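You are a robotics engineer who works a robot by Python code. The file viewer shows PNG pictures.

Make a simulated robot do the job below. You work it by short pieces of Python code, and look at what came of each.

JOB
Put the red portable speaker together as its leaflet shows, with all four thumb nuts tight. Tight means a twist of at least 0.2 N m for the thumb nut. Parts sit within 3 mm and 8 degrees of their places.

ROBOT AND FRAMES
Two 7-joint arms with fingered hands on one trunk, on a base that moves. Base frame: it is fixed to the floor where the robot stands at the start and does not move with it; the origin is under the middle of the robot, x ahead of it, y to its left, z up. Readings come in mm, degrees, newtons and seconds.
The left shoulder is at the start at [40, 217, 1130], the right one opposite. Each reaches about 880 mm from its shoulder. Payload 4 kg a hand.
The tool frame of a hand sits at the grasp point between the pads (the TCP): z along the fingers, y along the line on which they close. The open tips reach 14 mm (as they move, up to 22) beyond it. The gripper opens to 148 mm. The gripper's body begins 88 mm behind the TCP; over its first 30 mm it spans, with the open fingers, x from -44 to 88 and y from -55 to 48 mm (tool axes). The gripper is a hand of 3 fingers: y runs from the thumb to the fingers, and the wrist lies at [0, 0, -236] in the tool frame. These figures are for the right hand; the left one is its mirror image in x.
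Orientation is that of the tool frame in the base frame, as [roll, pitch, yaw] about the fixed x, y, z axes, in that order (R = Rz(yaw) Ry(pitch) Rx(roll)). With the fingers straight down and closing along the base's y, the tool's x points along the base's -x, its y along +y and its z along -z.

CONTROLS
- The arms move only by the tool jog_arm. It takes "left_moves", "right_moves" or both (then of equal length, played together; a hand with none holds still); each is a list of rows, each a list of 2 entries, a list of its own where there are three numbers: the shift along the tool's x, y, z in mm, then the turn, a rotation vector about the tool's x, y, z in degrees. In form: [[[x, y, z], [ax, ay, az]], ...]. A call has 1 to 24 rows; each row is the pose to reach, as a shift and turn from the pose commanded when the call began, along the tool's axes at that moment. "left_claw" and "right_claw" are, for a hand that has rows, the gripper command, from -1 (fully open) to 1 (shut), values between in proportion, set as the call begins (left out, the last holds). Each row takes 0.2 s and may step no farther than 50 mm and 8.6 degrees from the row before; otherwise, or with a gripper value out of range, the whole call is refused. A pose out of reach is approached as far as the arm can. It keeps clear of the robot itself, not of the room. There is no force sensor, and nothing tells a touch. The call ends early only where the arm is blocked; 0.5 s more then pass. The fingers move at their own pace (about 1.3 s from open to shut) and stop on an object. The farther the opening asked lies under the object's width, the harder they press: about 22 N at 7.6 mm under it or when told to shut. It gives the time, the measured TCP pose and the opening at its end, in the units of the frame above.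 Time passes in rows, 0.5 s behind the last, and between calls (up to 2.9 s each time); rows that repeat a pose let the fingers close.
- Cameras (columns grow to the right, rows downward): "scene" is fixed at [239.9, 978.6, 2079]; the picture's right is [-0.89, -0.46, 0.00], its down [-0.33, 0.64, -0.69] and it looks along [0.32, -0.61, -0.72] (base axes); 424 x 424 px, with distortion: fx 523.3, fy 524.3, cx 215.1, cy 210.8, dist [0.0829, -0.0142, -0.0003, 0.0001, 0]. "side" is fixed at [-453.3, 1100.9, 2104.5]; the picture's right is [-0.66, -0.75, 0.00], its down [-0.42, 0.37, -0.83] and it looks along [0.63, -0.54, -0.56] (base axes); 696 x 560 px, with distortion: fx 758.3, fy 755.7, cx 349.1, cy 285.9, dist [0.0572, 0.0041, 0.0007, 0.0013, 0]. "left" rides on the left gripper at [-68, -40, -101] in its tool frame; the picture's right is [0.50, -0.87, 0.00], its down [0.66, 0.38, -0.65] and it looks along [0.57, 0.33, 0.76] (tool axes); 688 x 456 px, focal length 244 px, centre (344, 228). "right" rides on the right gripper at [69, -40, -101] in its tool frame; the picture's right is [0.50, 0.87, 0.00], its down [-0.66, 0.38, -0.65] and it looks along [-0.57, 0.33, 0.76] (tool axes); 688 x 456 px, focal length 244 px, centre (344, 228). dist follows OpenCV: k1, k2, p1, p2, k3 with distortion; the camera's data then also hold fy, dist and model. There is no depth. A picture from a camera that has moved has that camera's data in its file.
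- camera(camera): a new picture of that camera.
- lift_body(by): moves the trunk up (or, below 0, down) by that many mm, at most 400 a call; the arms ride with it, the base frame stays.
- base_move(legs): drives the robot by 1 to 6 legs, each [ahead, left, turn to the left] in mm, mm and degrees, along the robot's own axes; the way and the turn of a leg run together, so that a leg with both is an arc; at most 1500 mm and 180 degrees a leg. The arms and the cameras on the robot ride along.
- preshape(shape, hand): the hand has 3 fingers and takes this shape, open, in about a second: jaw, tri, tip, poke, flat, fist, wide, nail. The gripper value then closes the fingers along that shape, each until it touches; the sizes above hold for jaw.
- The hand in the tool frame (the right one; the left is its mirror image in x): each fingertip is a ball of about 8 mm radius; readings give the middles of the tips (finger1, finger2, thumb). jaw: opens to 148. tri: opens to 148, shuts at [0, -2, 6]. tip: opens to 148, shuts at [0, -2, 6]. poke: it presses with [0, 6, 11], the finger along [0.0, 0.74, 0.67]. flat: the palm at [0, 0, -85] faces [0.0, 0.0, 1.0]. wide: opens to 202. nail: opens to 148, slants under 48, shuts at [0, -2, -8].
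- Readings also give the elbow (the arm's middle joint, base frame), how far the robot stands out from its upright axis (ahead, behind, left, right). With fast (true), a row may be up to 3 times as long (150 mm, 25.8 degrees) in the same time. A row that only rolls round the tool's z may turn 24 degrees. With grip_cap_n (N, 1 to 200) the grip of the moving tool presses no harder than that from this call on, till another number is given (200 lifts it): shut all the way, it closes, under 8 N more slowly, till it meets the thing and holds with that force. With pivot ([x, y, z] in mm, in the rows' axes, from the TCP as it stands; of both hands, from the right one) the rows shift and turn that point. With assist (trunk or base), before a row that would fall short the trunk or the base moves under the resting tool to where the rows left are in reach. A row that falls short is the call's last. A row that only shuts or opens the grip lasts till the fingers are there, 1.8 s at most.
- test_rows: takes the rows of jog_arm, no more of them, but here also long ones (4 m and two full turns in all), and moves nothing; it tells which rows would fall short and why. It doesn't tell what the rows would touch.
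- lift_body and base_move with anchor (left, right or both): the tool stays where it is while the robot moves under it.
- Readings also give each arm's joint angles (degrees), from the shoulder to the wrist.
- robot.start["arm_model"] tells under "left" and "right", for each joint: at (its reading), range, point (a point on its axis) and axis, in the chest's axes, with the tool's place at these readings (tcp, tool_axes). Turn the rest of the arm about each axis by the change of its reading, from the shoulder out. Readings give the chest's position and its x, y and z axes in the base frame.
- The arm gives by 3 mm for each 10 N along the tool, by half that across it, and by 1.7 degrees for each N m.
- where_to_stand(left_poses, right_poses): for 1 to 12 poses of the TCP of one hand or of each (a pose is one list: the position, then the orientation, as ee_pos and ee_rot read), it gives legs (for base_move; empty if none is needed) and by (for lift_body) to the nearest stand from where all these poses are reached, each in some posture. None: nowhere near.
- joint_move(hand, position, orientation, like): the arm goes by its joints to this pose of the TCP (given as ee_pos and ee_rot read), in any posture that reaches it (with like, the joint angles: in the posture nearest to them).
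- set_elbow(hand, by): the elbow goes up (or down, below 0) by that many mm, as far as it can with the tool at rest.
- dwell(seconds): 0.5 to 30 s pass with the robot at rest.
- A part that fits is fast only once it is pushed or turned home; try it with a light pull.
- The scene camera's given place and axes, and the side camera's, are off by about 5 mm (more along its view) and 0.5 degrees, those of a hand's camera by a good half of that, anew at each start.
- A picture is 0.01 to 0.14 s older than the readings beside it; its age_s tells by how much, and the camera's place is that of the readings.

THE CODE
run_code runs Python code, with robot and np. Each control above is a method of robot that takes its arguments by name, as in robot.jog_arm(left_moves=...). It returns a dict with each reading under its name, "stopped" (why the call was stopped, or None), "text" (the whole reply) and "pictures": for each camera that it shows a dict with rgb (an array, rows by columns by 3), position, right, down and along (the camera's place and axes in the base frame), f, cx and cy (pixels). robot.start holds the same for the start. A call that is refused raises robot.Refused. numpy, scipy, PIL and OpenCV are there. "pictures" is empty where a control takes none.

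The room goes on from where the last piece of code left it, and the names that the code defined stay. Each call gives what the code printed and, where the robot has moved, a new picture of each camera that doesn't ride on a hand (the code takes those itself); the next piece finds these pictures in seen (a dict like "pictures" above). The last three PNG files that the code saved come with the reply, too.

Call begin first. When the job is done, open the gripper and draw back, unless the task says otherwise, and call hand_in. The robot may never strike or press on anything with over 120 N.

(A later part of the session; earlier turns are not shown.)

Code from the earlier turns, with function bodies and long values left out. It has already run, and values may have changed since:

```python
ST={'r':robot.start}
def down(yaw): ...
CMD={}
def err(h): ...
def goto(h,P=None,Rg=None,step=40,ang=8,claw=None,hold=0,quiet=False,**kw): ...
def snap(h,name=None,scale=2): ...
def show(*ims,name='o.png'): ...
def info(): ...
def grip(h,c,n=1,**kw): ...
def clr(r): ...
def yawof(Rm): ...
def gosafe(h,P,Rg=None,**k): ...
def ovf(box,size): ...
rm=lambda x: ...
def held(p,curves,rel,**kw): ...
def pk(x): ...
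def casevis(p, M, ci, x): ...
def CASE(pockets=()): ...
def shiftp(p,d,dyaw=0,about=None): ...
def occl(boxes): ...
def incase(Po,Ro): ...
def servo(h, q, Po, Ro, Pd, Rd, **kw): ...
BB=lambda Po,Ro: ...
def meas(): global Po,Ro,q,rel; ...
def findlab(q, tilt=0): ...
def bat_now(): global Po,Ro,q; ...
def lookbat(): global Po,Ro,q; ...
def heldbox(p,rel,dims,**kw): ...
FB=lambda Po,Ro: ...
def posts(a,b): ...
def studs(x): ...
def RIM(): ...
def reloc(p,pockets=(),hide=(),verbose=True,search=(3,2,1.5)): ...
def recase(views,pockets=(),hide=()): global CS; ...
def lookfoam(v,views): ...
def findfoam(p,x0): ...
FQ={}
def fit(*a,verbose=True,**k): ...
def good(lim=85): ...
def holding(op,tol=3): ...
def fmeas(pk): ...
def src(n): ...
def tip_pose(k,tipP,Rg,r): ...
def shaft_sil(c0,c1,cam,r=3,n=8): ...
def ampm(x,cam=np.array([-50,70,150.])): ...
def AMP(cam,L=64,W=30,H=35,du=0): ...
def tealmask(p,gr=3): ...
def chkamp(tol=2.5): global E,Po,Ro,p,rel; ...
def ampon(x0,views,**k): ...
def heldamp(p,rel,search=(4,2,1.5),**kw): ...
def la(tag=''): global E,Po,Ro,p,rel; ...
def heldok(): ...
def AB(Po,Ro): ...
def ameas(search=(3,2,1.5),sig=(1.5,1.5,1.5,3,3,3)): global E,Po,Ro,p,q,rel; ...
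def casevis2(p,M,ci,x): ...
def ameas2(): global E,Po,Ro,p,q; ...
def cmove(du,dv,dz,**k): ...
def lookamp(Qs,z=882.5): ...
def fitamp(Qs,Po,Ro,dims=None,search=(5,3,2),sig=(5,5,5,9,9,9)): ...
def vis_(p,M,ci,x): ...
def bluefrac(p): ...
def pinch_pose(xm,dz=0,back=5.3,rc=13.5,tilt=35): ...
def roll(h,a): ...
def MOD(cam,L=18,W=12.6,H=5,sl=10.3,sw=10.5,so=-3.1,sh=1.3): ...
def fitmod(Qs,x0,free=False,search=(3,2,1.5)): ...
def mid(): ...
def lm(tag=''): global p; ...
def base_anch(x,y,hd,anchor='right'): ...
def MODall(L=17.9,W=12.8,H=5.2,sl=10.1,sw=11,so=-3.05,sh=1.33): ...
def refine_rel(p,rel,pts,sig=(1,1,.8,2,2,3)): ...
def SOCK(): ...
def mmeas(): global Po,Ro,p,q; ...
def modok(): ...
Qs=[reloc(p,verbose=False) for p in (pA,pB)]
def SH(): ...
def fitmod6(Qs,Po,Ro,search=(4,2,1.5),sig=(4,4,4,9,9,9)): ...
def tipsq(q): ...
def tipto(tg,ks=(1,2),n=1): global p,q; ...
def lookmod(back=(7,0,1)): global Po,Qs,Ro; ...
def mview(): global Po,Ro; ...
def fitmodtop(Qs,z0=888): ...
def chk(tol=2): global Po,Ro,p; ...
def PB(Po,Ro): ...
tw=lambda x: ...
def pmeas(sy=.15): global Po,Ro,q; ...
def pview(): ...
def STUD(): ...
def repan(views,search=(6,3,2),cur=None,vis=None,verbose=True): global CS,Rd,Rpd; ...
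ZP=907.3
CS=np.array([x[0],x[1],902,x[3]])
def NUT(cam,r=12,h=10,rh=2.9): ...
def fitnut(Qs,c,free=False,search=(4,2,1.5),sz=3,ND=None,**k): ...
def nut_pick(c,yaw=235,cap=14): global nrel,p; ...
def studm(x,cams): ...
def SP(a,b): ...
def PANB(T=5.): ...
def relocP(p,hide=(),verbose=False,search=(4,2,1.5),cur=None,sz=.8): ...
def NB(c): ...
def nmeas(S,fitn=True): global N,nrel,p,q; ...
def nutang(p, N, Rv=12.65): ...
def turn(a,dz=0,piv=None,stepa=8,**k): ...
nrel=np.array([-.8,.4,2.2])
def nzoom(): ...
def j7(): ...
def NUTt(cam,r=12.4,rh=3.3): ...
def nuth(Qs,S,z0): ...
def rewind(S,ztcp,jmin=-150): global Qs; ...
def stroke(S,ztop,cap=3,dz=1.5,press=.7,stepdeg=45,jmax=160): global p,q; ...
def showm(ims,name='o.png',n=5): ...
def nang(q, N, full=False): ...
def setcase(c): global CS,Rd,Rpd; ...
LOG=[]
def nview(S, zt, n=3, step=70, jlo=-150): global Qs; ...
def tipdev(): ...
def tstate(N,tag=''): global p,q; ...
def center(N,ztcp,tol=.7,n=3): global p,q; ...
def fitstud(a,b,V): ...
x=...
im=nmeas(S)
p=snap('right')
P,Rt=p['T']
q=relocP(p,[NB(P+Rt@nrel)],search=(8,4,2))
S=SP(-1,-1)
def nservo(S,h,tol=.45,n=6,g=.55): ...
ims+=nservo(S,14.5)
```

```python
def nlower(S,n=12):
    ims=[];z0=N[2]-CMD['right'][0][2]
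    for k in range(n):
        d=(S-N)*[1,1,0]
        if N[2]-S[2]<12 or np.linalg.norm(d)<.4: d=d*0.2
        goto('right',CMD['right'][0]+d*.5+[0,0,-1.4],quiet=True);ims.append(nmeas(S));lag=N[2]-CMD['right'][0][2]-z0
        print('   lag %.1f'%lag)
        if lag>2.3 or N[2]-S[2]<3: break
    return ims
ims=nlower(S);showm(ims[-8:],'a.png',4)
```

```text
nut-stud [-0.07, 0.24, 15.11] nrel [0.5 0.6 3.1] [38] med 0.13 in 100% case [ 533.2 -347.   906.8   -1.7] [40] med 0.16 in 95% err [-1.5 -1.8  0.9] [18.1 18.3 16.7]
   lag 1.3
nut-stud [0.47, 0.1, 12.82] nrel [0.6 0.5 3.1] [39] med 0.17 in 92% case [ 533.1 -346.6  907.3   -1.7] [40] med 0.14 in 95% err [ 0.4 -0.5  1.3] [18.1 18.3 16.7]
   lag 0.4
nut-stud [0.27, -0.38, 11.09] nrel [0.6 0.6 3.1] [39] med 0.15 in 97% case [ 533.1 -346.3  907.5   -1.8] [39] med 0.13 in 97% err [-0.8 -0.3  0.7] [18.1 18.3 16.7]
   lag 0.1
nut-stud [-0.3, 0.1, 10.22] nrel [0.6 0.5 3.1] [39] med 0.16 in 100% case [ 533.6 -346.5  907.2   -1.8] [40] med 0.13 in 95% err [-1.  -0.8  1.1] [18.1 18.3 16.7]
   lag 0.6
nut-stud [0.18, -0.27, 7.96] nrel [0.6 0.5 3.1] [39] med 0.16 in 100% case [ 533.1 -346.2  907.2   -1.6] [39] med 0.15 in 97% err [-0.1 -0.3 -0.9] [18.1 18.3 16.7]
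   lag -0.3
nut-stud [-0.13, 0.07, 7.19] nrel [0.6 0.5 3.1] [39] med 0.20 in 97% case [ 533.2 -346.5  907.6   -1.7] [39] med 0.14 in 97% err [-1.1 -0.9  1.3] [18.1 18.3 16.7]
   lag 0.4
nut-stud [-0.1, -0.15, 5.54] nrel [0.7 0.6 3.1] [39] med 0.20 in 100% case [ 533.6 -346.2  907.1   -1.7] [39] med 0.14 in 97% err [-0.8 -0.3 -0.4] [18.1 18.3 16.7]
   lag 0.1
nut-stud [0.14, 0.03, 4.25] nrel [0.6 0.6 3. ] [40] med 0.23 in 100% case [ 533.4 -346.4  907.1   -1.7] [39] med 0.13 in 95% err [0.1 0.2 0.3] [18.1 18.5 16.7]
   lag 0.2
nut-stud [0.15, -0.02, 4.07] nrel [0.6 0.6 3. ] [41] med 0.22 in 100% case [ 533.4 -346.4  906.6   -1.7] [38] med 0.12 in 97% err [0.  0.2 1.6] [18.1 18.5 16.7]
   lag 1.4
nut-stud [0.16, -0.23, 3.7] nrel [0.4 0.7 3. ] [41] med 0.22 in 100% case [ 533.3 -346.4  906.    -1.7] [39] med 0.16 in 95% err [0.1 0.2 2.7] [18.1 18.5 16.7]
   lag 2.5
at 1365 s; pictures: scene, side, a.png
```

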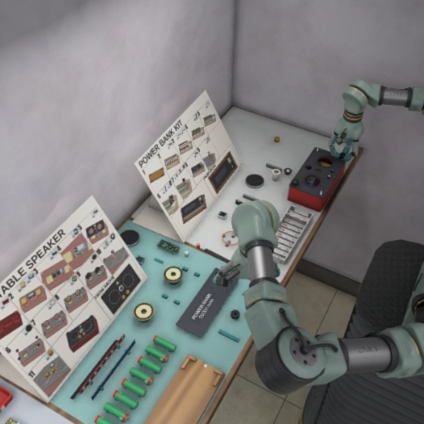

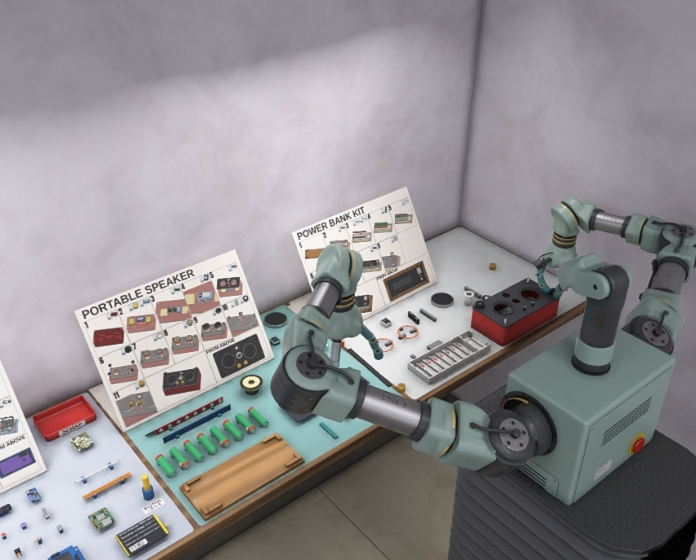

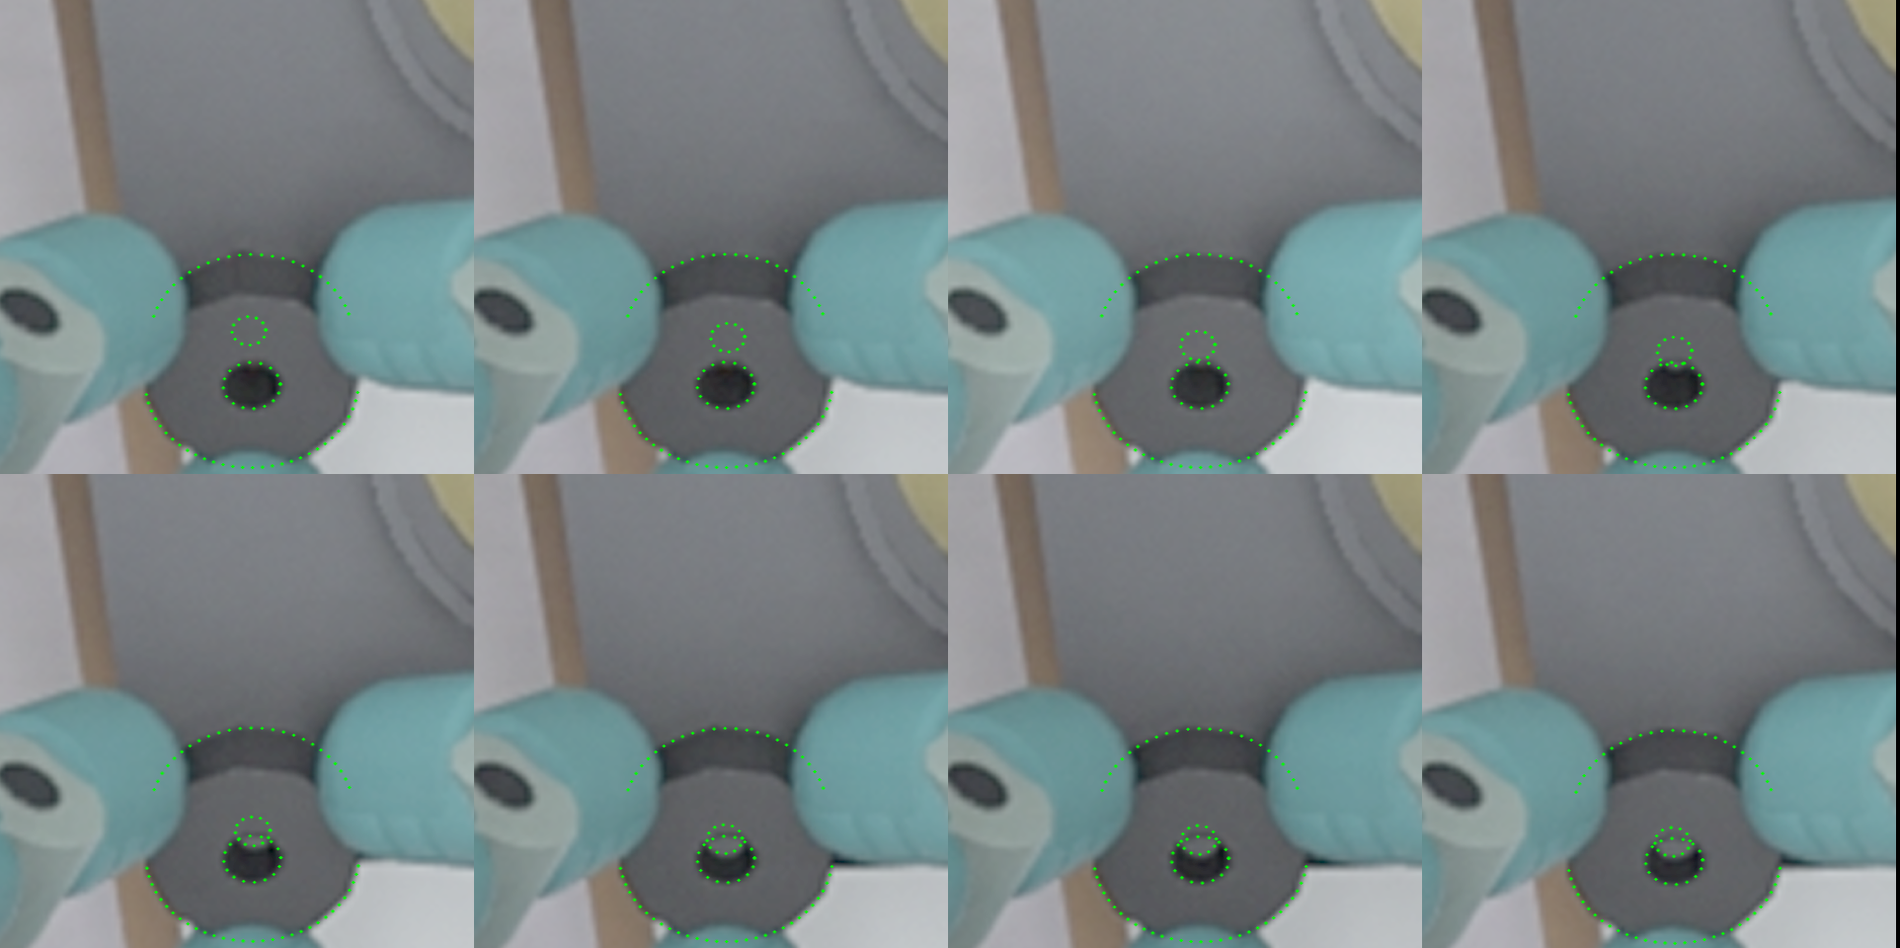

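```python
goto('right',CMD['right'][0]+[0,0,1.4],quiet=True);grip('right',1,3,grip_cap_n=3)
def tstate(N,tag='',pr=True):
    global p,q,TS
    p=snap('right');q=relocP(p,[NB(N)]);e=err('right');hy=yawof(q['T'][1]);fq=FQ['in']
    try:
        xx,_=fitnut([q],N,sz=.3,search=(2,1.5),verbose=False);a=nang(q,xx)
    except Exception as ex: a=(0,0)
    d=tipdev();TS=dict(nut=(a[0]-CS[3])%30,rel=(a[0]-hy)%30,hy=hy,lag=e[1][2],dc=q['case']-[CS[0],CS[1],ZP,CS[3]],fq=fq,r=d[1],amp=a[1])
    if pr: print(tag,'j7',j7(),'nut %.1f'%TS['nut'],'rel %.1f'%TS['rel'],'a %.2f'%a[1],'case',TS['dc'].round(1).tolist(),'%.0f'%fq,'tcp-N',(q['T'][0]-N).round(1).tolist(),'ez %.1f'%e[0][2],'lag %.2f'%e[1][2],'r',d[1].tolist())
    LOG.append((tag,TS));return nzoom()
def moved(): return not(abs(TS['dc'][3])<1.5 and np.linalg.norm(TS['dc'][:2])<3 and TS['fq']>55 and TS['r'].min()>13)
def spin(S,h,stepdeg=45,jmax=152,dzs=1.3,stopslip=None):
    # already gripping; h: nut top above stud tip; returns the degrees turned and the summed slip
    ims=[tstate(S+[0,0,h],'s0')];tot=0;slip=0;r0=TS['rel']
    while j7()<jmax-8:
        a=min(stepdeg,(jmax-j7())/.95);turn(a,dzs*a/360,None,stepa=15);tot+=a
        ims.append(tstate(S+[0,0,h-tot/360],'s%d'%tot));slip+=(TS['rel']-r0+8)%30-8;r0=TS['rel']
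        if moved(): print('case moves');break
        if stopslip and slip>stopslip: print('slip');break
    print('turned %.0f slip %.1f'%(tot,slip));return ims,tot,slip
ims,tot,slip=spin(S,4.0);showm(ims,'a.png',5)
```

```text
s0 j7 -163.7 nut 4.5 rel 7.5 a 0.16 case [0.1, 0.2, -0.6, 0.1] 95 tcp-N [-0.7, 0.1, 2.8] ez 1.3 lag 0.10 r [19.2, 19.7, 18.1]
s45 j7 -119.7 nut 21.1 rel 9.3 a 0.14 case [0.2, -0.2, -0.6, 0.3] 100 tcp-N [-0.9, 0.7, 2.6] ez 0.6 lag 0.20 r [19.2, 18.6, 18.2]
s90 j7 -75.4 nut 8.6 rel 11.8 a 0.15 case [0.2, -0.3, -0.6, 0.1] 97 tcp-N [-0.4, 1.0, 2.3] ez 0.4 lag 0.10 r [19.2, 18.8, 18.2]
s135 j7 -31.0 nut 21.4 rel 9.8 a 0.16 case [-0.8, -0.6, 0.2, 0.3] 98 tcp-N [0.3, 1.0, 2.0] ez 1.9 lag 0.00 r [19.2, 18.8, 18.2]
s180 j7 13.4 nut 6.8 rel 10.2 a 0.15 case [-0.6, -0.8, -0.0, 0.2] 98 tcp-N [0.1, 0.3, 1.8] ez 1.0 lag 0.00 r [19.1, 19.6, 18.2]
s225 j7 57.8 nut 23.1 rel 11.6 a 0.18 case [-0.2, -0.1, 0.3, 0.1] 93 tcp-N [-0.1, -0.2, 1.8] ez 0.9 lag -0.20 r [19.1, 19.6, 18.2]
s270 j7 101.9 nut 8.6 rel 12.2 a 0.16 case [0.2, 0.3, -0.5, 0.3] 98 tcp-N [-1.5, -0.5, 2.4] ez 0.6 lag -0.20 r [18.4, 19.6, 17.6]
s315 j7 145.4 nut 24.6 rel 13.1 a 0.13 case [-0.1, 0.2, -0.2, 0.3] 100 tcp-N [-1.2, -0.0, 2.1] ez 0.6 lag -0.10 r [18.4, 19.6, 17.6]
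turned 315 slip 5.6
at 1374 s; pictures: scene, side, a.png
```

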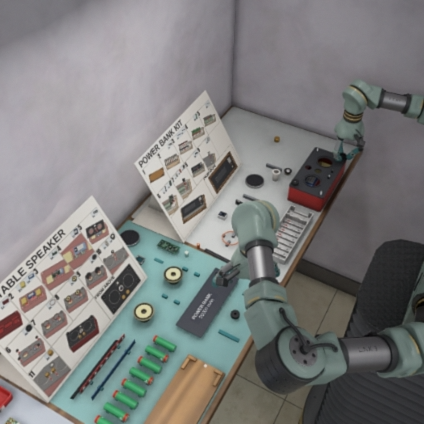

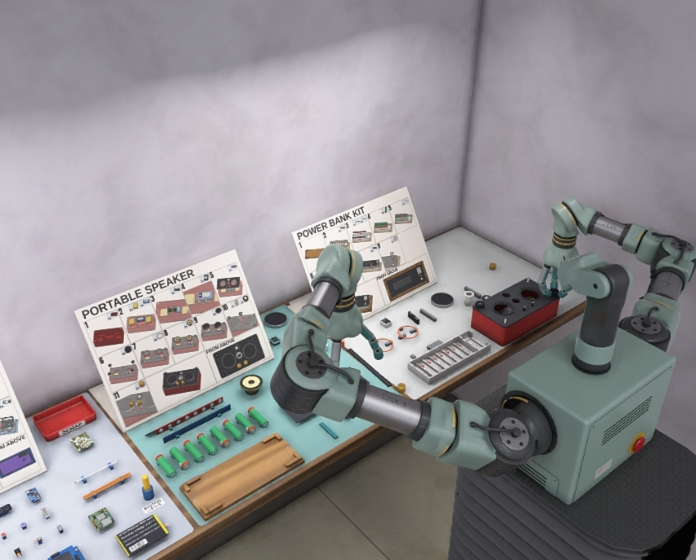

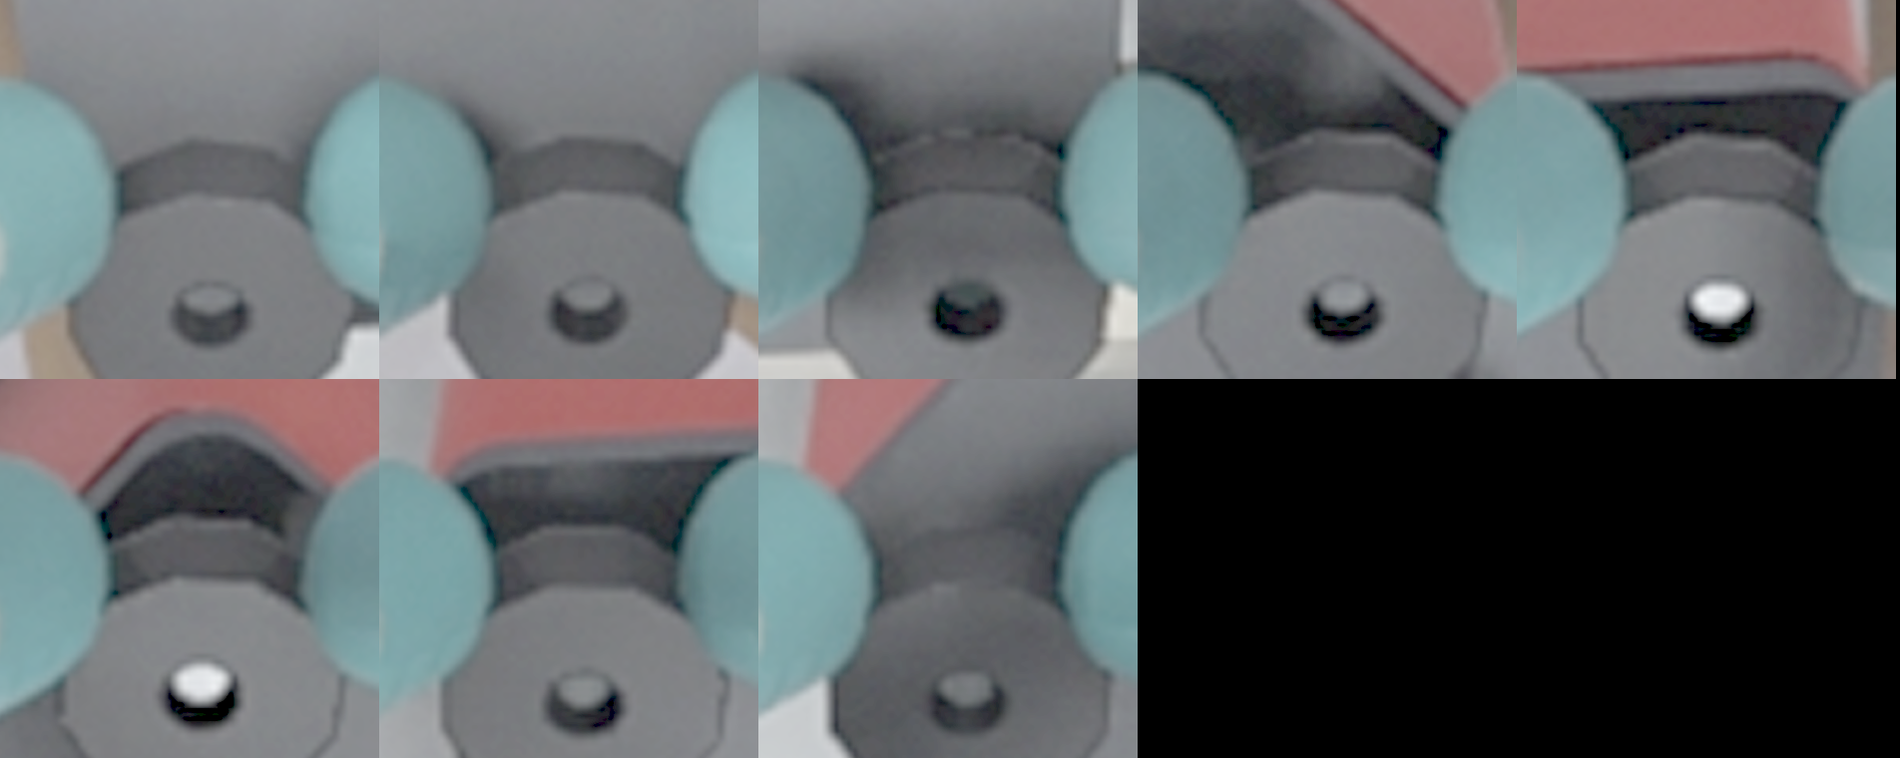

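```python
def cycle(ab,h,stepdeg=45,stopslip=None,cap=3):
    global S,x
    S=SP(*ab);rewind(S,S[2]+h+4.2,jmin=-158);x=nuth(Qs,S,S[2]+h);h=x[2]-S[2];setcase(np.mean([k['case'] for k in Qs],0));S=SP(*ab)
    d=center(S+[0,0,h],S[2]+h+2.8,tol=.8);grip('right',1,3,grip_cap_n=cap)
    ims,tot,slip=spin(S,h,stepdeg,stopslip=stopslip);print('elbow',ST['r']['right_elbow']);return ims,h-(tot-slip)/360,slip
ims,h,slip=cycle((-1,-1),3.15)
if not moved() and slip<15: im2,h,slip=cycle((-1,-1),h,stopslip=14);ims+=im2
print(h);showm(ims[-8:],'a.png',4)
```

```text
j7 -169.8 [-0.1 -1.3 -1.2]
nut top - stud [0.05, -0.09, 3.07] [64, 64, 64] med 0.25 in 94%
s0 j7 -169.7 nut 24.4 rel 21.8 a 0.16 case [-0.1, 0.6, -0.1, -0.2] 98 tcp-N [1.0, -0.7, 3.9] ez -0.6 lag 0.17 r [18.1, 17.7, 20.4]
s45 j7 -125.9 nut 10.8 rel 23.4 a 0.16 case [-0.1, 0.1, 0.0, 0.1] 100 tcp-N [0.2, -0.1, 4.1] ez -0.6 lag 0.16 r [18.1, 20.2, 19.0]
s90 j7 -81.7 nut 24.0 rel 21.7 a 0.11 case [0.3, -0.1, 0.2, 0.0] 98 tcp-N [-0.0, -0.1, 3.7] ez -0.6 lag 0.07 r [18.5, 19.0, 18.7]
s135 j7 -36.6 nut 10.8 rel 23.7 a 0.14 case [0.2, -0.6, 0.7, 0.1] 97 tcp-N [0.0, 0.7, 3.4] ez -0.2 lag -0.14 r [18.8, 18.8, 18.7]
s180 j7 6.9 nut 23.2 rel 21.0 a 0.16 case [-0.2, -0.4, 0.2, 0.3] 97 tcp-N [-0.3, 0.8, 3.6] ez -0.4 lag 0.16 r [19.7, 18.8, 18.7]
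s225 j7 51.7 nut 11.1 rel 24.0 a 0.14 case [-0.2, -0.1, -0.1, 0.2] 97 tcp-N [0.2, 0.3, 3.5] ez -1.1 lag -0.13 r [18.0, 17.9, 18.7]
s270 j7 95.1 nut 24.7 rel 22.4 a 0.16 case [0.2, -0.3, -0.0, 0.3] 94 tcp-N [-0.2, 0.5, 3.8] ez -1.1 lag 0.16 r [18.0, 17.9, 19.7]
s315 j7 138.9 nut 8.7 rel 21.5 a 0.09 case [0.3, -0.0, -0.2, 0.2] 96 tcp-N [-0.4, 0.4, 4.0] ez -0.6 lag 0.16 r [18.9, 19.2, 19.4]
s328 j7 152.1 nut 27.4 rel 23.8 a 0.15 case [0.0, 0.1, -0.1, 0.1] 98 tcp-N [-0.3, 0.2, 4.0] ez -0.7 lag 0.25 r [18.9, 19.2, 19.4]
turned 329 slip 2.0
elbow [208.6, -491.3, 1125.5]
j7 -168.6 [-0.3 -1.7 -0.7]
nut top - stud [0.05, 0.1, 2.34] [64, 63, 64] med 0.23 in 94%
s0 j7 -168.6 nut 27.4 rel 25.8 a 0.15 case [-0.4, 0.5, 0.3, -0.1] 98 tcp-N [0.1, -0.4, 3.0] ez -0.6 lag -0.09 r [18.8, 18.8, 18.8]
s45 j7 -124.6 nut 14.1 rel 27.4 a 0.17 case [-0.1, 0.4, 0.4, -0.0] 97 tcp-N [-0.2, 0.3, 3.5] ez -0.3 lag 0.21 r [18.8, 18.8, 18.8]
s90 j7 -80.5 nut 29.3 rel 27.8 a 0.15 case [-0.2, 0.0, 0.5, -0.0] 95 tcp-N [0.1, 0.7, 3.0] ez -0.4 lag -0.09 r [19.4, 20.2, 18.8]
s135 j7 -36.5 nut 14.2 rel 27.6 a 0.16 case [-0.9, -0.1, 0.7, 0.0] 94 tcp-N [0.5, 0.8, 2.7] ez 0.0 lag 0.11 r [18.6, 20.2, 18.8]
s180 j7 8.0 nut 26.6 rel 25.3 a 0.14 case [-0.6, -0.9, 0.2, 0.2] 96 tcp-N [0.3, 1.2, 3.2] ez 0.1 lag -0.09 r [19.6, 18.2, 18.8]
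s225 j7 52.1 nut 13.8 rel 27.3 a 0.15 case [-0.3, 0.3, 0.3, -0.1] 95 tcp-N [0.2, 0.3, 2.7] ez -1.2 lag -0.09 r [18.6, 18.2, 18.8]
s270 j7 95.6 nut 29.8 rel 28.3 a 0.14 case [-0.3, -0.0, 0.5, -0.1] 96 tcp-N [-0.2, 0.2, 2.6] ez -1.4 lag -0.09 r [18.6, 18.2, 18.8]
s315 j7 139.7 nut 13.3 rel 26.8 a 0.16 case [-0.3, 0.4, 0.0, -0.0] 99 tcp-N [-0.1, 0.2, 2.9] ez -1.2 lag 0.01 r [18.6, 20.3, 18.8]
s327 j7 151.9 nut 0.7 rel 26.8 a 0.16 case [0.1, -0.1, 0.3, -0.2] 100 tcp-N [0.1, 0.5, 2.7] ez -1.5 lag 0.05 r [17.6, 20.3, 18.8]
turned 328 slip 1.0
elbow [208.4, -492.6, 1127.8]
1.4302431682022956
at 1410 s; pictures: scene, side, a.png
```

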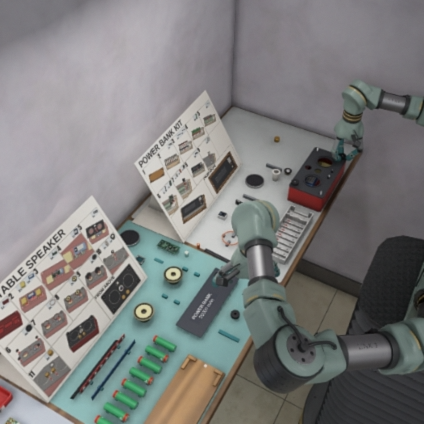

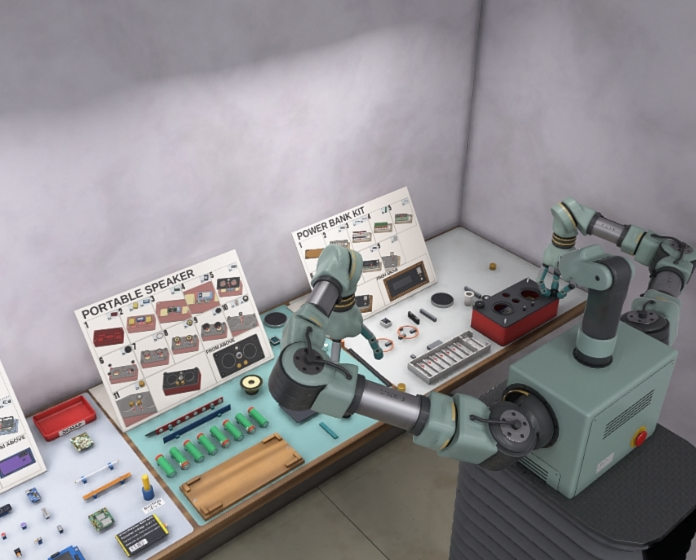

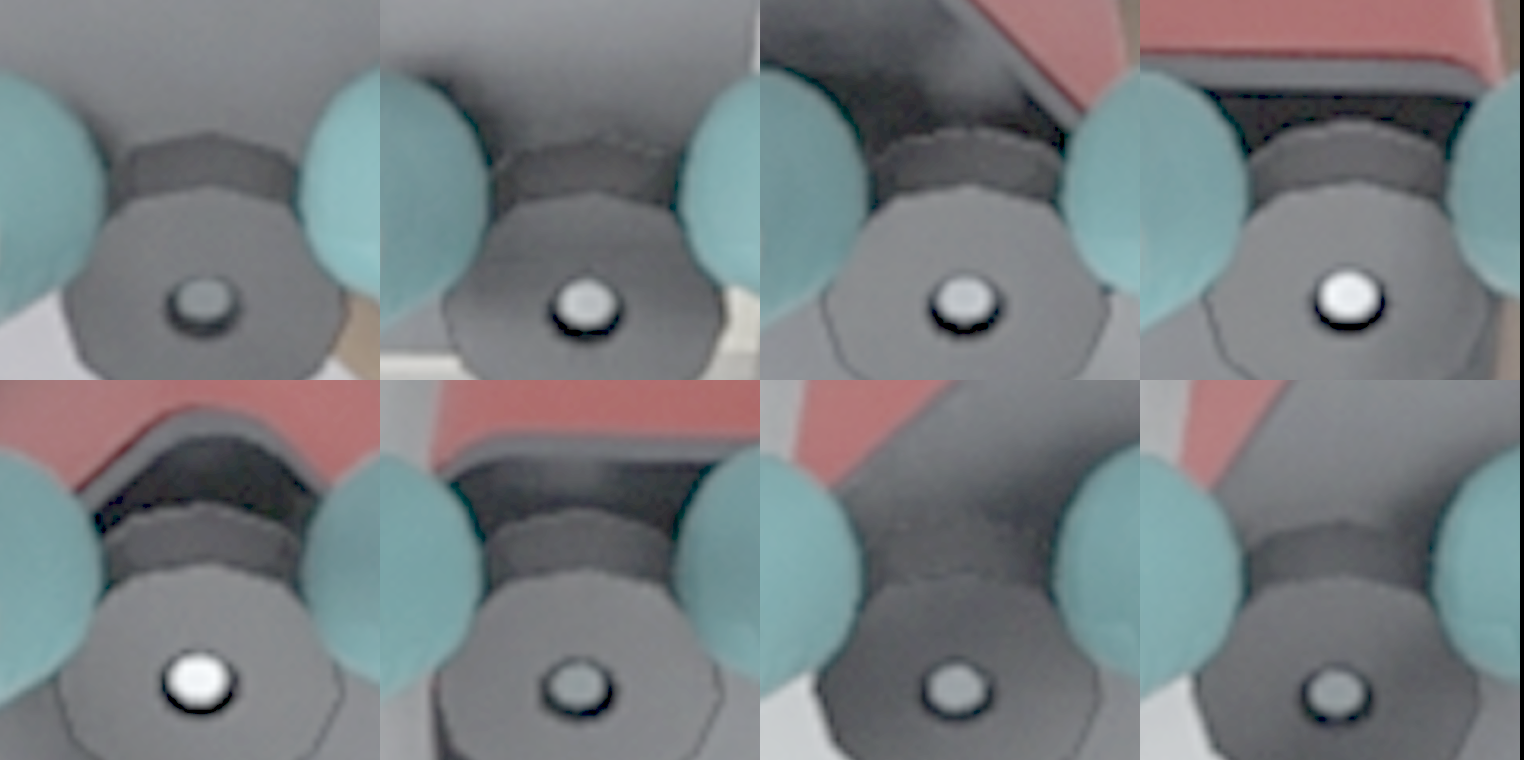

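```python
ims,h,slip=cycle((-1,-1),h,stepdeg=15,stopslip=14);print(h);info();showm(ims[-8:],'a.png',4)
```

```text
j7 -169.5 [ 0.1  0.  -0.4]
nut top - stud [0.06, 0.06, 1.41] [60, 61, 61] med 0.23 in 93%
s0 j7 -169.3 nut 1.4 rel 29.7 a 0.16 case [-0.2, 0.8, 0.6, 0.1] 98 tcp-N [-0.3, -0.5, 2.3] ez -1.7 lag -0.20 r [20.0, 19.3, 19.1]
s15 j7 -154.4 nut 22.6 rel 5.6 a 0.16 case [0.2, 1.0, 0.1, -0.1] 92 tcp-N [-0.0, -0.9, 2.4] ez -1.7 lag -0.00 r [19.1, 18.9, 19.1]
s30 j7 -139.6 nut 7.3 rel 5.1 a 0.14 case [0.6, 0.9, 0.4, -0.2] 97 tcp-N [0.4, -0.9, 2.3] ez -1.1 lag 0.10 r [19.2, 18.3, 19.1]
s45 j7 -124.9 nut 23.3 rel 6.4 a 0.15 case [0.1, 0.4, 0.6, 0.2] 97 tcp-N [0.1, 0.2, 2.7] ez -1.1 lag 0.20 r [19.4, 18.9, 19.1]
s60 j7 -109.9 nut 9.4 rel 7.6 a 0.15 case [-0.0, 0.4, 0.5, 0.2] 98 tcp-N [-0.2, 0.4, 2.4] ez -1.4 lag -0.00 r [19.4, 18.9, 19.1]
s75 j7 -95.2 nut 23.9 rel 7.3 a 0.17 case [0.3, 0.6, 0.8, 0.3] 100 tcp-N [-0.2, 0.4, 2.5] ez -1.4 lag -0.00 r [19.3, 18.9, 19.1]
s90 j7 -80.5 nut 11.2 rel 9.6 a 0.17 case [0.4, 0.1, 0.7, 0.2] 97 tcp-N [-0.9, 0.5, 2.4] ez -1.2 lag -0.10 r [19.9, 16.9, 19.1]
s105 j7 -65.9 nut 23.9 rel 7.4 a 0.17 case [0.8, 0.3, 0.5, 0.3] 97 tcp-N [-1.1, 0.3, 2.5] ez -1.3 lag -0.10 r [19.9, 18.1, 19.1]
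s120 j7 -50.9 nut 8.6 rel 7.0 a 0.13 case [1.2, -0.3, 1.1, 0.2] 94 tcp-N [-1.6, 1.1, 1.9] ez -1.3 lag -0.10 r [19.9, 18.1, 19.1]
s135 j7 -36.8 nut 25.2 rel 8.4 a 0.17 case [1.1, -0.3, 0.6, 0.3] 95 tcp-N [-1.6, 0.9, 2.1] ez -1.2 lag 0.10 r [18.6, 18.1, 19.1]
s150 j7 -22.3 nut 12.1 rel 10.4 a 0.12 case [1.0, 0.1, 0.9, 0.4] 94 tcp-N [-1.8, 0.3, 2.1] ez -0.7 lag 0.10 r [18.0, 19.0, 19.1]
s165 j7 -6.7 nut 9.4 rel 22.7 a 0.13 case [1.0, 0.1, 0.8, 0.2] 91 tcp-N [-1.4, 0.5, 2.0] ez -1.0 lag 0.10 r [18.8, 19.8, 19.1]
slip
turned 165 slip 22.9
elbow [208.2, -491.1, 1150.4]
1.0187374025245919
left [485.3, 319.2, 1078.8] [179.0, 0.1, -81.1] q [119.3, 49.8, -99.6, 109.2, -107.7, 119.0, 28.5] el [321.9, 541.5, 1276.3] open 147.6
right [486.0, -446.5, 923.2] [179.9, -0.1, -104.6] q [88.0, 74.3, -86.1, 90.6, -127.4, 112.3, -6.7] el [208.2, -491.1, 1150.4] open 22.0
[46.7, 69.7, -0.6] [525.0, 276.0, 546.0, 623.0] [52.6, 71.7, 1154.5]
at 1430 s; pictures: scene, side, a.png
```

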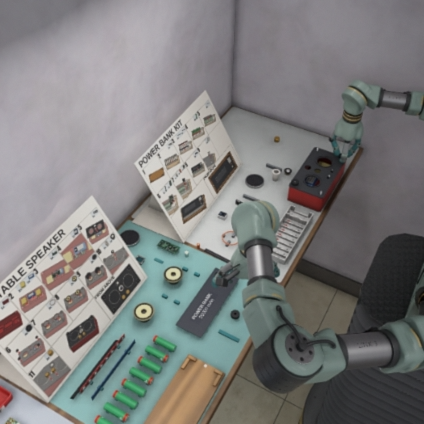

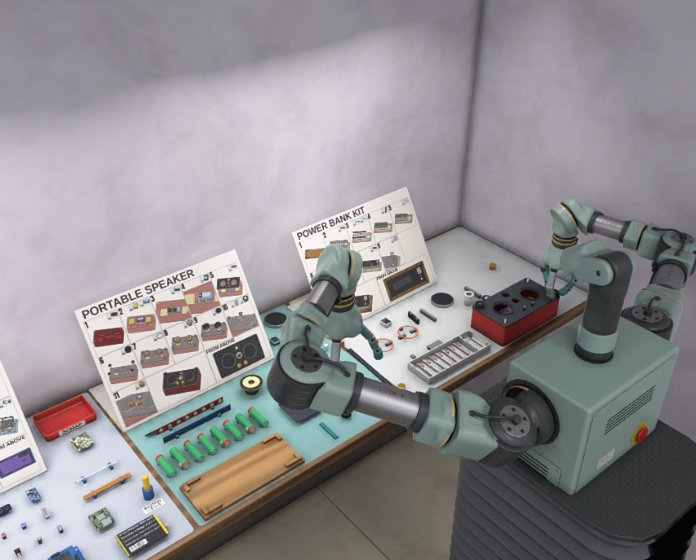

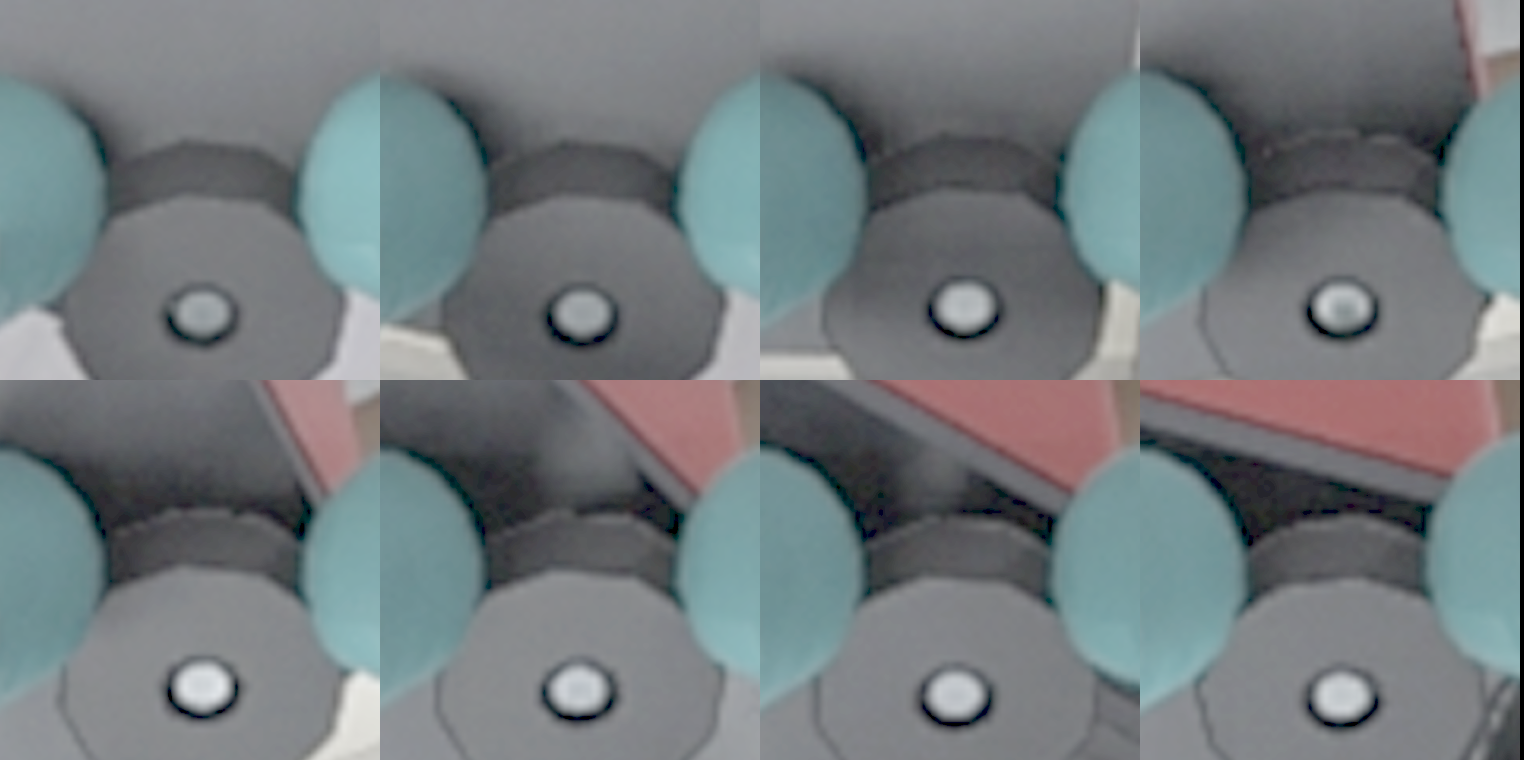

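```python
def regrip(ab,h,jt=-110,rel=17,cap=18,rc=15.3,zt=922.9):
    global S,Nn
    S=SP(*ab);grip('right',clr(28),2);goto('right',[S[0],S[1],924.5],quiet=True)
    if abs(jt-j7())>25: turn((jt-j7())/.97,0,None,stepa=23)
    p=snap('right');q=relocP(p,[NB(S)]);setcase(q['case']);S=SP(*ab);Nn=S+[0,0,h]
    tstate(Nn,'o');a=(rel-TS['rel']+15)%30-15;turn(a)
    center(Nn,zt);im=tstate(Nn,'open');ph=TS['nut']
    grip('right',clr(rc),4,grip_cap_n=cap);return [im,tstate(Nn,'grip')],ph
def tighten(target,done=0,n=30,st=4,maxslip=13):
    ims=[];r0=TS['rel'];h0=TS['hy'];slip=0;lags=[]
    for i in range(n):
        turn(st);ims.append(tstate(Nn,'t%d/%.0f'%(st*i+st,done)));dr=(TS['rel']-r0+10)%30-10;dh=(h0-TS['hy']+180)%360-180;r0=TS['rel'];h0=TS['hy'];slip+=dr;done+=dh-dr;lags.append(TS['lag'])
        if moved(): print('case moves');break
        if slip>maxslip: print('slip');break
        if done>=target: break
    print('done %.1f slip %.1f lag %.2f'%(done,slip,np.mean(lags[-4:])));return ims,done
ims,ph=regrip((-1,-1),.95)
im2,done=tighten(50);showm((ims+im2)[-10:],'a.png',5)
```

```text
o j7 -111.5 nut 10.2 rel 7.3 a 0.15 case [0.0, 0.0, 1.2, 0.0] 100 tcp-N [-1.8, -0.5, 1.5] ez -2.4 lag 0.00 r [28.5, 28.0, 27.4]
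open j7 -102.2 nut 10.0 rel 16.8 a 0.17 case [0.3, -0.2, 0.6, -0.0] 100 tcp-N [-0.1, 0.3, 2.5] ez -0.9 lag 0.01 r [28.5, 28.0, 27.4]
grip j7 -102.2 nut 9.6 rel 16.6 a 0.19 case [0.8, 0.6, -0.7, 0.2] 100 tcp-N [-0.7, 0.1, 1.8] ez -3.2 lag 0.01 r [16.9, 18.7, 18.3]
t4/0 j7 -98.6 nut 10.3 rel 21.0 a 0.15 case [1.0, 0.0, 0.5, 0.1] 100 tcp-N [-0.8, 0.3, 2.2] ez -2.7 lag 0.21 r [16.9, 18.5, 17.7]
t8/-1 j7 -94.8 nut 7.3 rel 21.8 a 0.16 case [1.3, -0.6, 0.5, -0.1] 95 tcp-N [-0.8, 0.4, 2.2] ez -2.2 lag 0.21 r [16.9, 18.5, 17.7]
t12/2 j7 -90.8 nut 2.2 rel 20.9 a 0.15 case [1.5, -0.1, 1.1, 0.2] 99 tcp-N [-0.8, 0.1, 1.9] ez -1.4 lag 0.41 r [16.9, 18.5, 17.7]
t16/7 j7 -87.0 nut 27.5 rel 20.1 a 0.17 case [1.9, -0.4, 1.2, -0.0] 82 tcp-N [-0.7, -0.0, 2.3] ez 0.0 lag 0.11 r [16.9, 18.4, 17.7]
t20/12 j7 -83.4 nut 15.4 rel 12.0 a 0.07 case [1.1, 0.4, 1.0, 0.3] 96 tcp-N [-1.2, 0.1, 2.3] ez -1.0 lag 0.51 r [16.9, 18.4, 17.7]
t24/24 j7 -78.6 nut 19.8 rel 20.6 a 0.15 case [1.2, 0.2, 1.2, 0.1] 100 tcp-N [-1.1, 0.1, 2.0] ez -1.0 lag 0.11 r [16.9, 17.9, 17.7]
t28/20 j7 -75.4 nut 15.2 rel 19.5 a 0.17 case [1.6, 0.0, 1.1, 0.1] 95 tcp-N [-1.1, 0.1, 2.3] ez -0.7 lag 0.51 r [16.9, 17.9, 17.7]
t32/24 j7 -71.3 nut 11.6 rel 19.8 a 0.12 case [1.8, 0.2, 1.4, -0.1] 98 tcp-N [-1.0, -0.2, 1.6] ez -1.3 lag 0.41 r [16.9, 17.9, 17.7]
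t36/28 j7 -67.2 nut 8.9 rel 21.3 a 0.16 case [1.9, 0.2, 1.4, -0.1] 88 tcp-N [-1.0, -0.3, 2.2] ez -0.5 lag 0.31 r [16.9, 17.9, 17.7]
t40/31 j7 -63.7 nut 4.8 rel 20.7 a 0.11 case [2.3, 0.1, 1.2, -0.5] 85 tcp-N [-0.4, -0.5, 2.4] ez -0.2 lag 0.31 r [16.9, 17.9, 17.7]
t44/35 j7 -59.7 nut 1.2 rel 21.5 a 0.10 case [1.7, 0.5, 1.3, -0.2] 80 tcp-N [-0.8, -0.6, 2.8] ez -0.1 lag 0.31 r [16.9, 17.9, 17.7]
t48/38 j7 -56.1 nut 26.8 rel 20.5 a 0.12 case [2.0, -0.1, 2.1, -0.5] 96 tcp-N [-0.6, -0.2, 1.5] ez -0.4 lag 0.61 r [16.9, 17.9, 17.7]
t52/43 j7 -51.8 nut 24.3 rel 22.1 a 0.14 case [2.2, -0.1, 1.7, -0.6] 92 tcp-N [-0.5, -0.2, 2.1] ez 0.2 lag 0.51 r [16.9, 17.9, 17.7]
t56/45 j7 -47.8 nut 19.8 rel 21.9 a 0.12 case [1.9, 0.0, 1.5, -0.3] 88 tcp-N [-0.8, -0.1, 2.3] ez 0.1 lag 0.41 r [16.9, 17.9, 17.7]
t60/50 j7 -44.0 nut 17.4 rel 23.4 a 0.14 case [2.0, -0.1, 1.6, -0.4] 92 tcp-N [-0.8, 0.1, 2.0] ez -0.3 lag 0.41 r [16.9, 17.9, 17.7]
done 52.2 slip 6.8 lag 0.48
at 1448 s; pictures: scene, side, a.png
```

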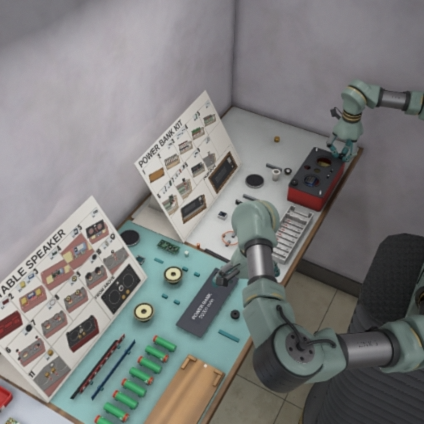

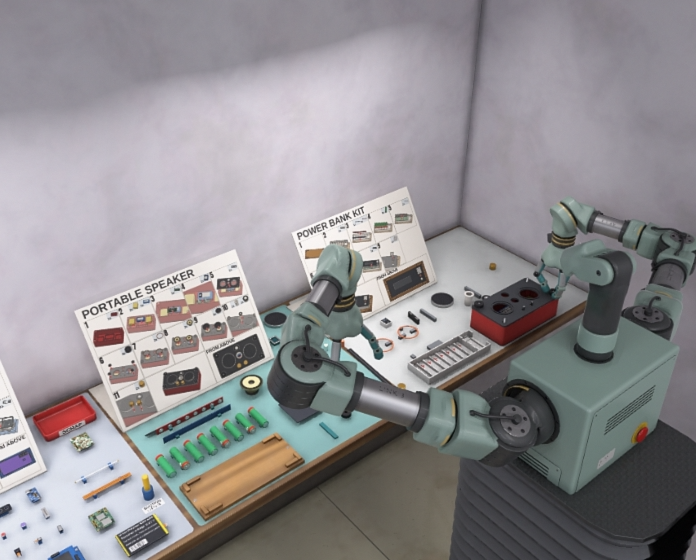

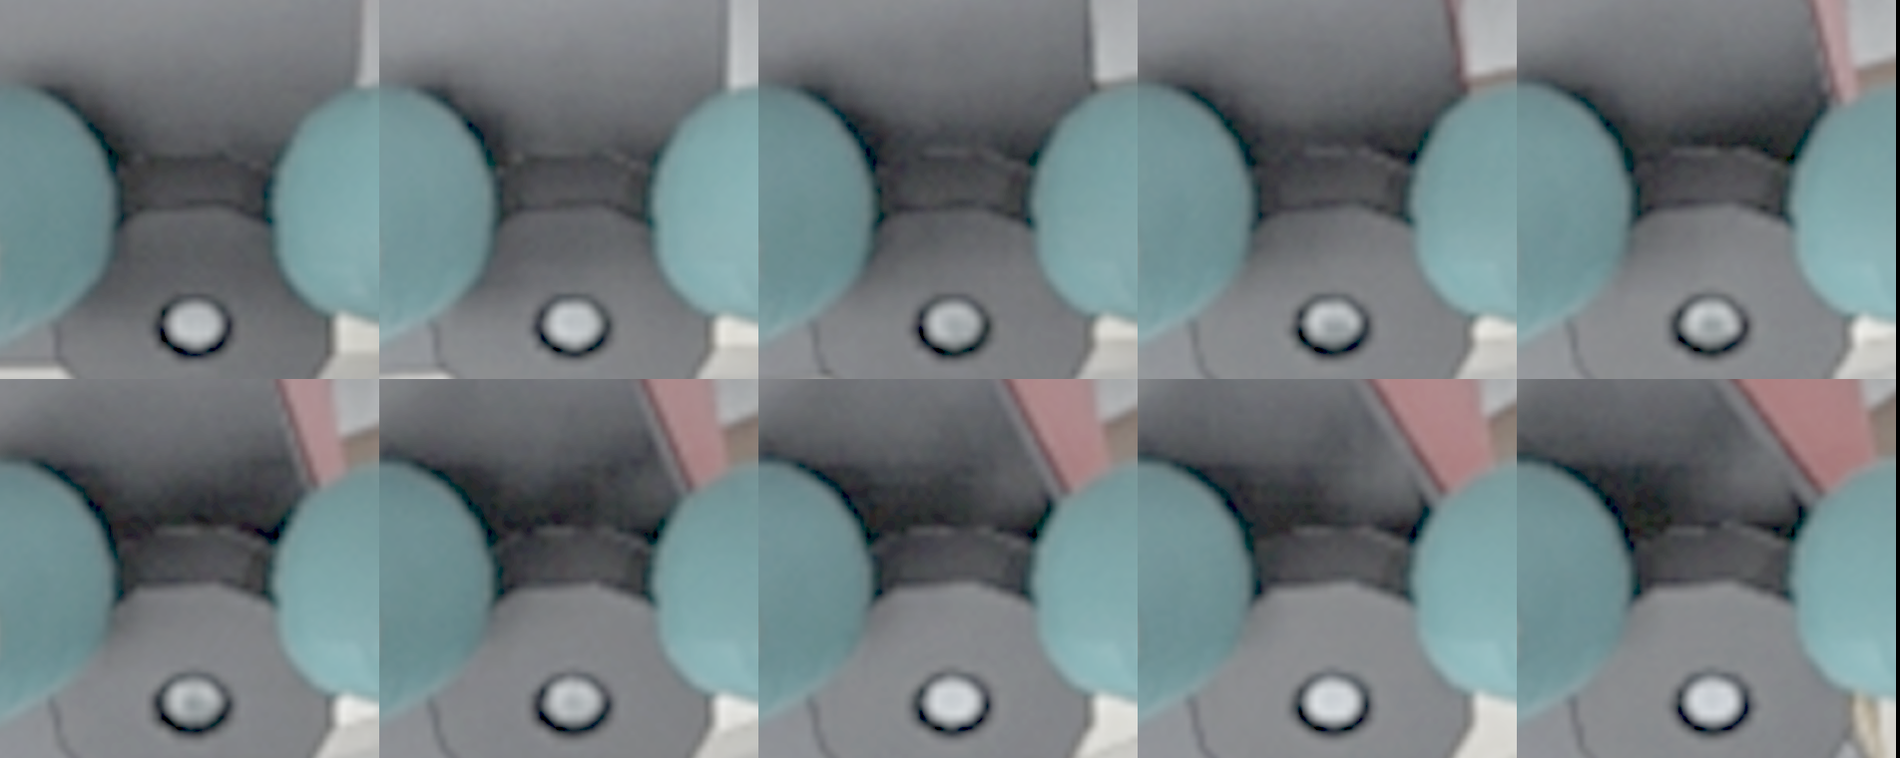

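```python
goto('right',CMD['right'][0]+[0,0,-1.6],quiet=True);tstate(Nn,'press');setcase(q['case']);Nn=SP(-1,-1)+[0,0,.8];tstate(Nn,'press')
im2,done=tighten(90,done,maxslip=9);showm(im2[-10:],'a.png',5)
```

```text
press j7 -43.9 nut 15.5 rel 21.9 a 0.09 case [2.0, -0.3, 1.0, -0.0] 92 tcp-N [-1.1, 0.1, 1.0] ez -0.4 lag 0.41 r [16.9, 17.9, 17.7]
press j7 -43.9 nut 15.3 rel 21.7 a 0.09 case [0.0, 0.0, 1.0, 0.0] 92 tcp-N [-1.1, 0.1, 1.2] ez -0.4 lag 0.41 r [16.9, 17.9, 17.7]
t4/52 j7 -40.2 nut 12.9 rel 23.2 a 0.12 case [-0.1, -0.0, 1.2, -0.0] 92 tcp-N [-1.1, 0.1, 1.2] ez -0.3 lag 0.41 r [16.9, 17.9, 17.7]
t8/55 j7 -36.3 nut 9.7 rel 24.0 a 0.12 case [-0.1, 0.1, 0.9, -0.1] 95 tcp-N [-1.1, 0.1, 1.2] ez -0.3 lag 0.41 r [16.9, 17.9, 17.7]
t12/58 j7 -32.3 nut 4.7 rel 22.8 a 0.14 case [-0.1, -0.3, 0.8, -0.2] 97 tcp-N [-1.2, 0.3, 1.2] ez -0.3 lag 0.51 r [16.9, 17.9, 17.7]
t16/63 j7 -28.4 nut 1.2 rel 23.6 a 0.17 case [0.1, 0.0, 0.8, 0.0] 97 tcp-N [-1.3, 0.2, 1.4] ez -0.2 lag 0.51 r [16.9, 17.9, 17.7]
t20/66 j7 -24.5 nut 29.3 rel 25.6 a 0.16 case [-0.2, -0.0, 0.8, -0.1] 91 tcp-N [-1.1, 0.3, 1.4] ez -0.2 lag 0.41 r [17.2, 17.9, 17.7]
t24/68 j7 -20.8 nut 25.4 rel 25.4 a 0.15 case [0.4, -0.0, 0.4, -0.2] 99 tcp-N [-1.3, 0.1, 1.7] ez -0.2 lag 0.61 r [16.4, 19.4, 17.7]
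t28/72 j7 -17.2 nut 22.5 rel 26.4 a 0.17 case [0.3, 0.1, 0.3, -0.1] 100 tcp-N [-1.5, -0.1, 2.0] ez -0.2 lag 0.81 r [16.4, 19.4, 17.7]
t32/75 j7 -12.2 nut 6.5 rel 13.2 a 1.13 case [0.6, -0.3, -0.3, -2.1] 80 tcp-N [2.4, -2.0, 2.4] ez -0.5 lag 0.01 r [10.9, 14.3, 7.7]
case moves
done 61.0 slip 21.5 lag 0.46
at 1454 s; pictures: scene, side, a.png
```

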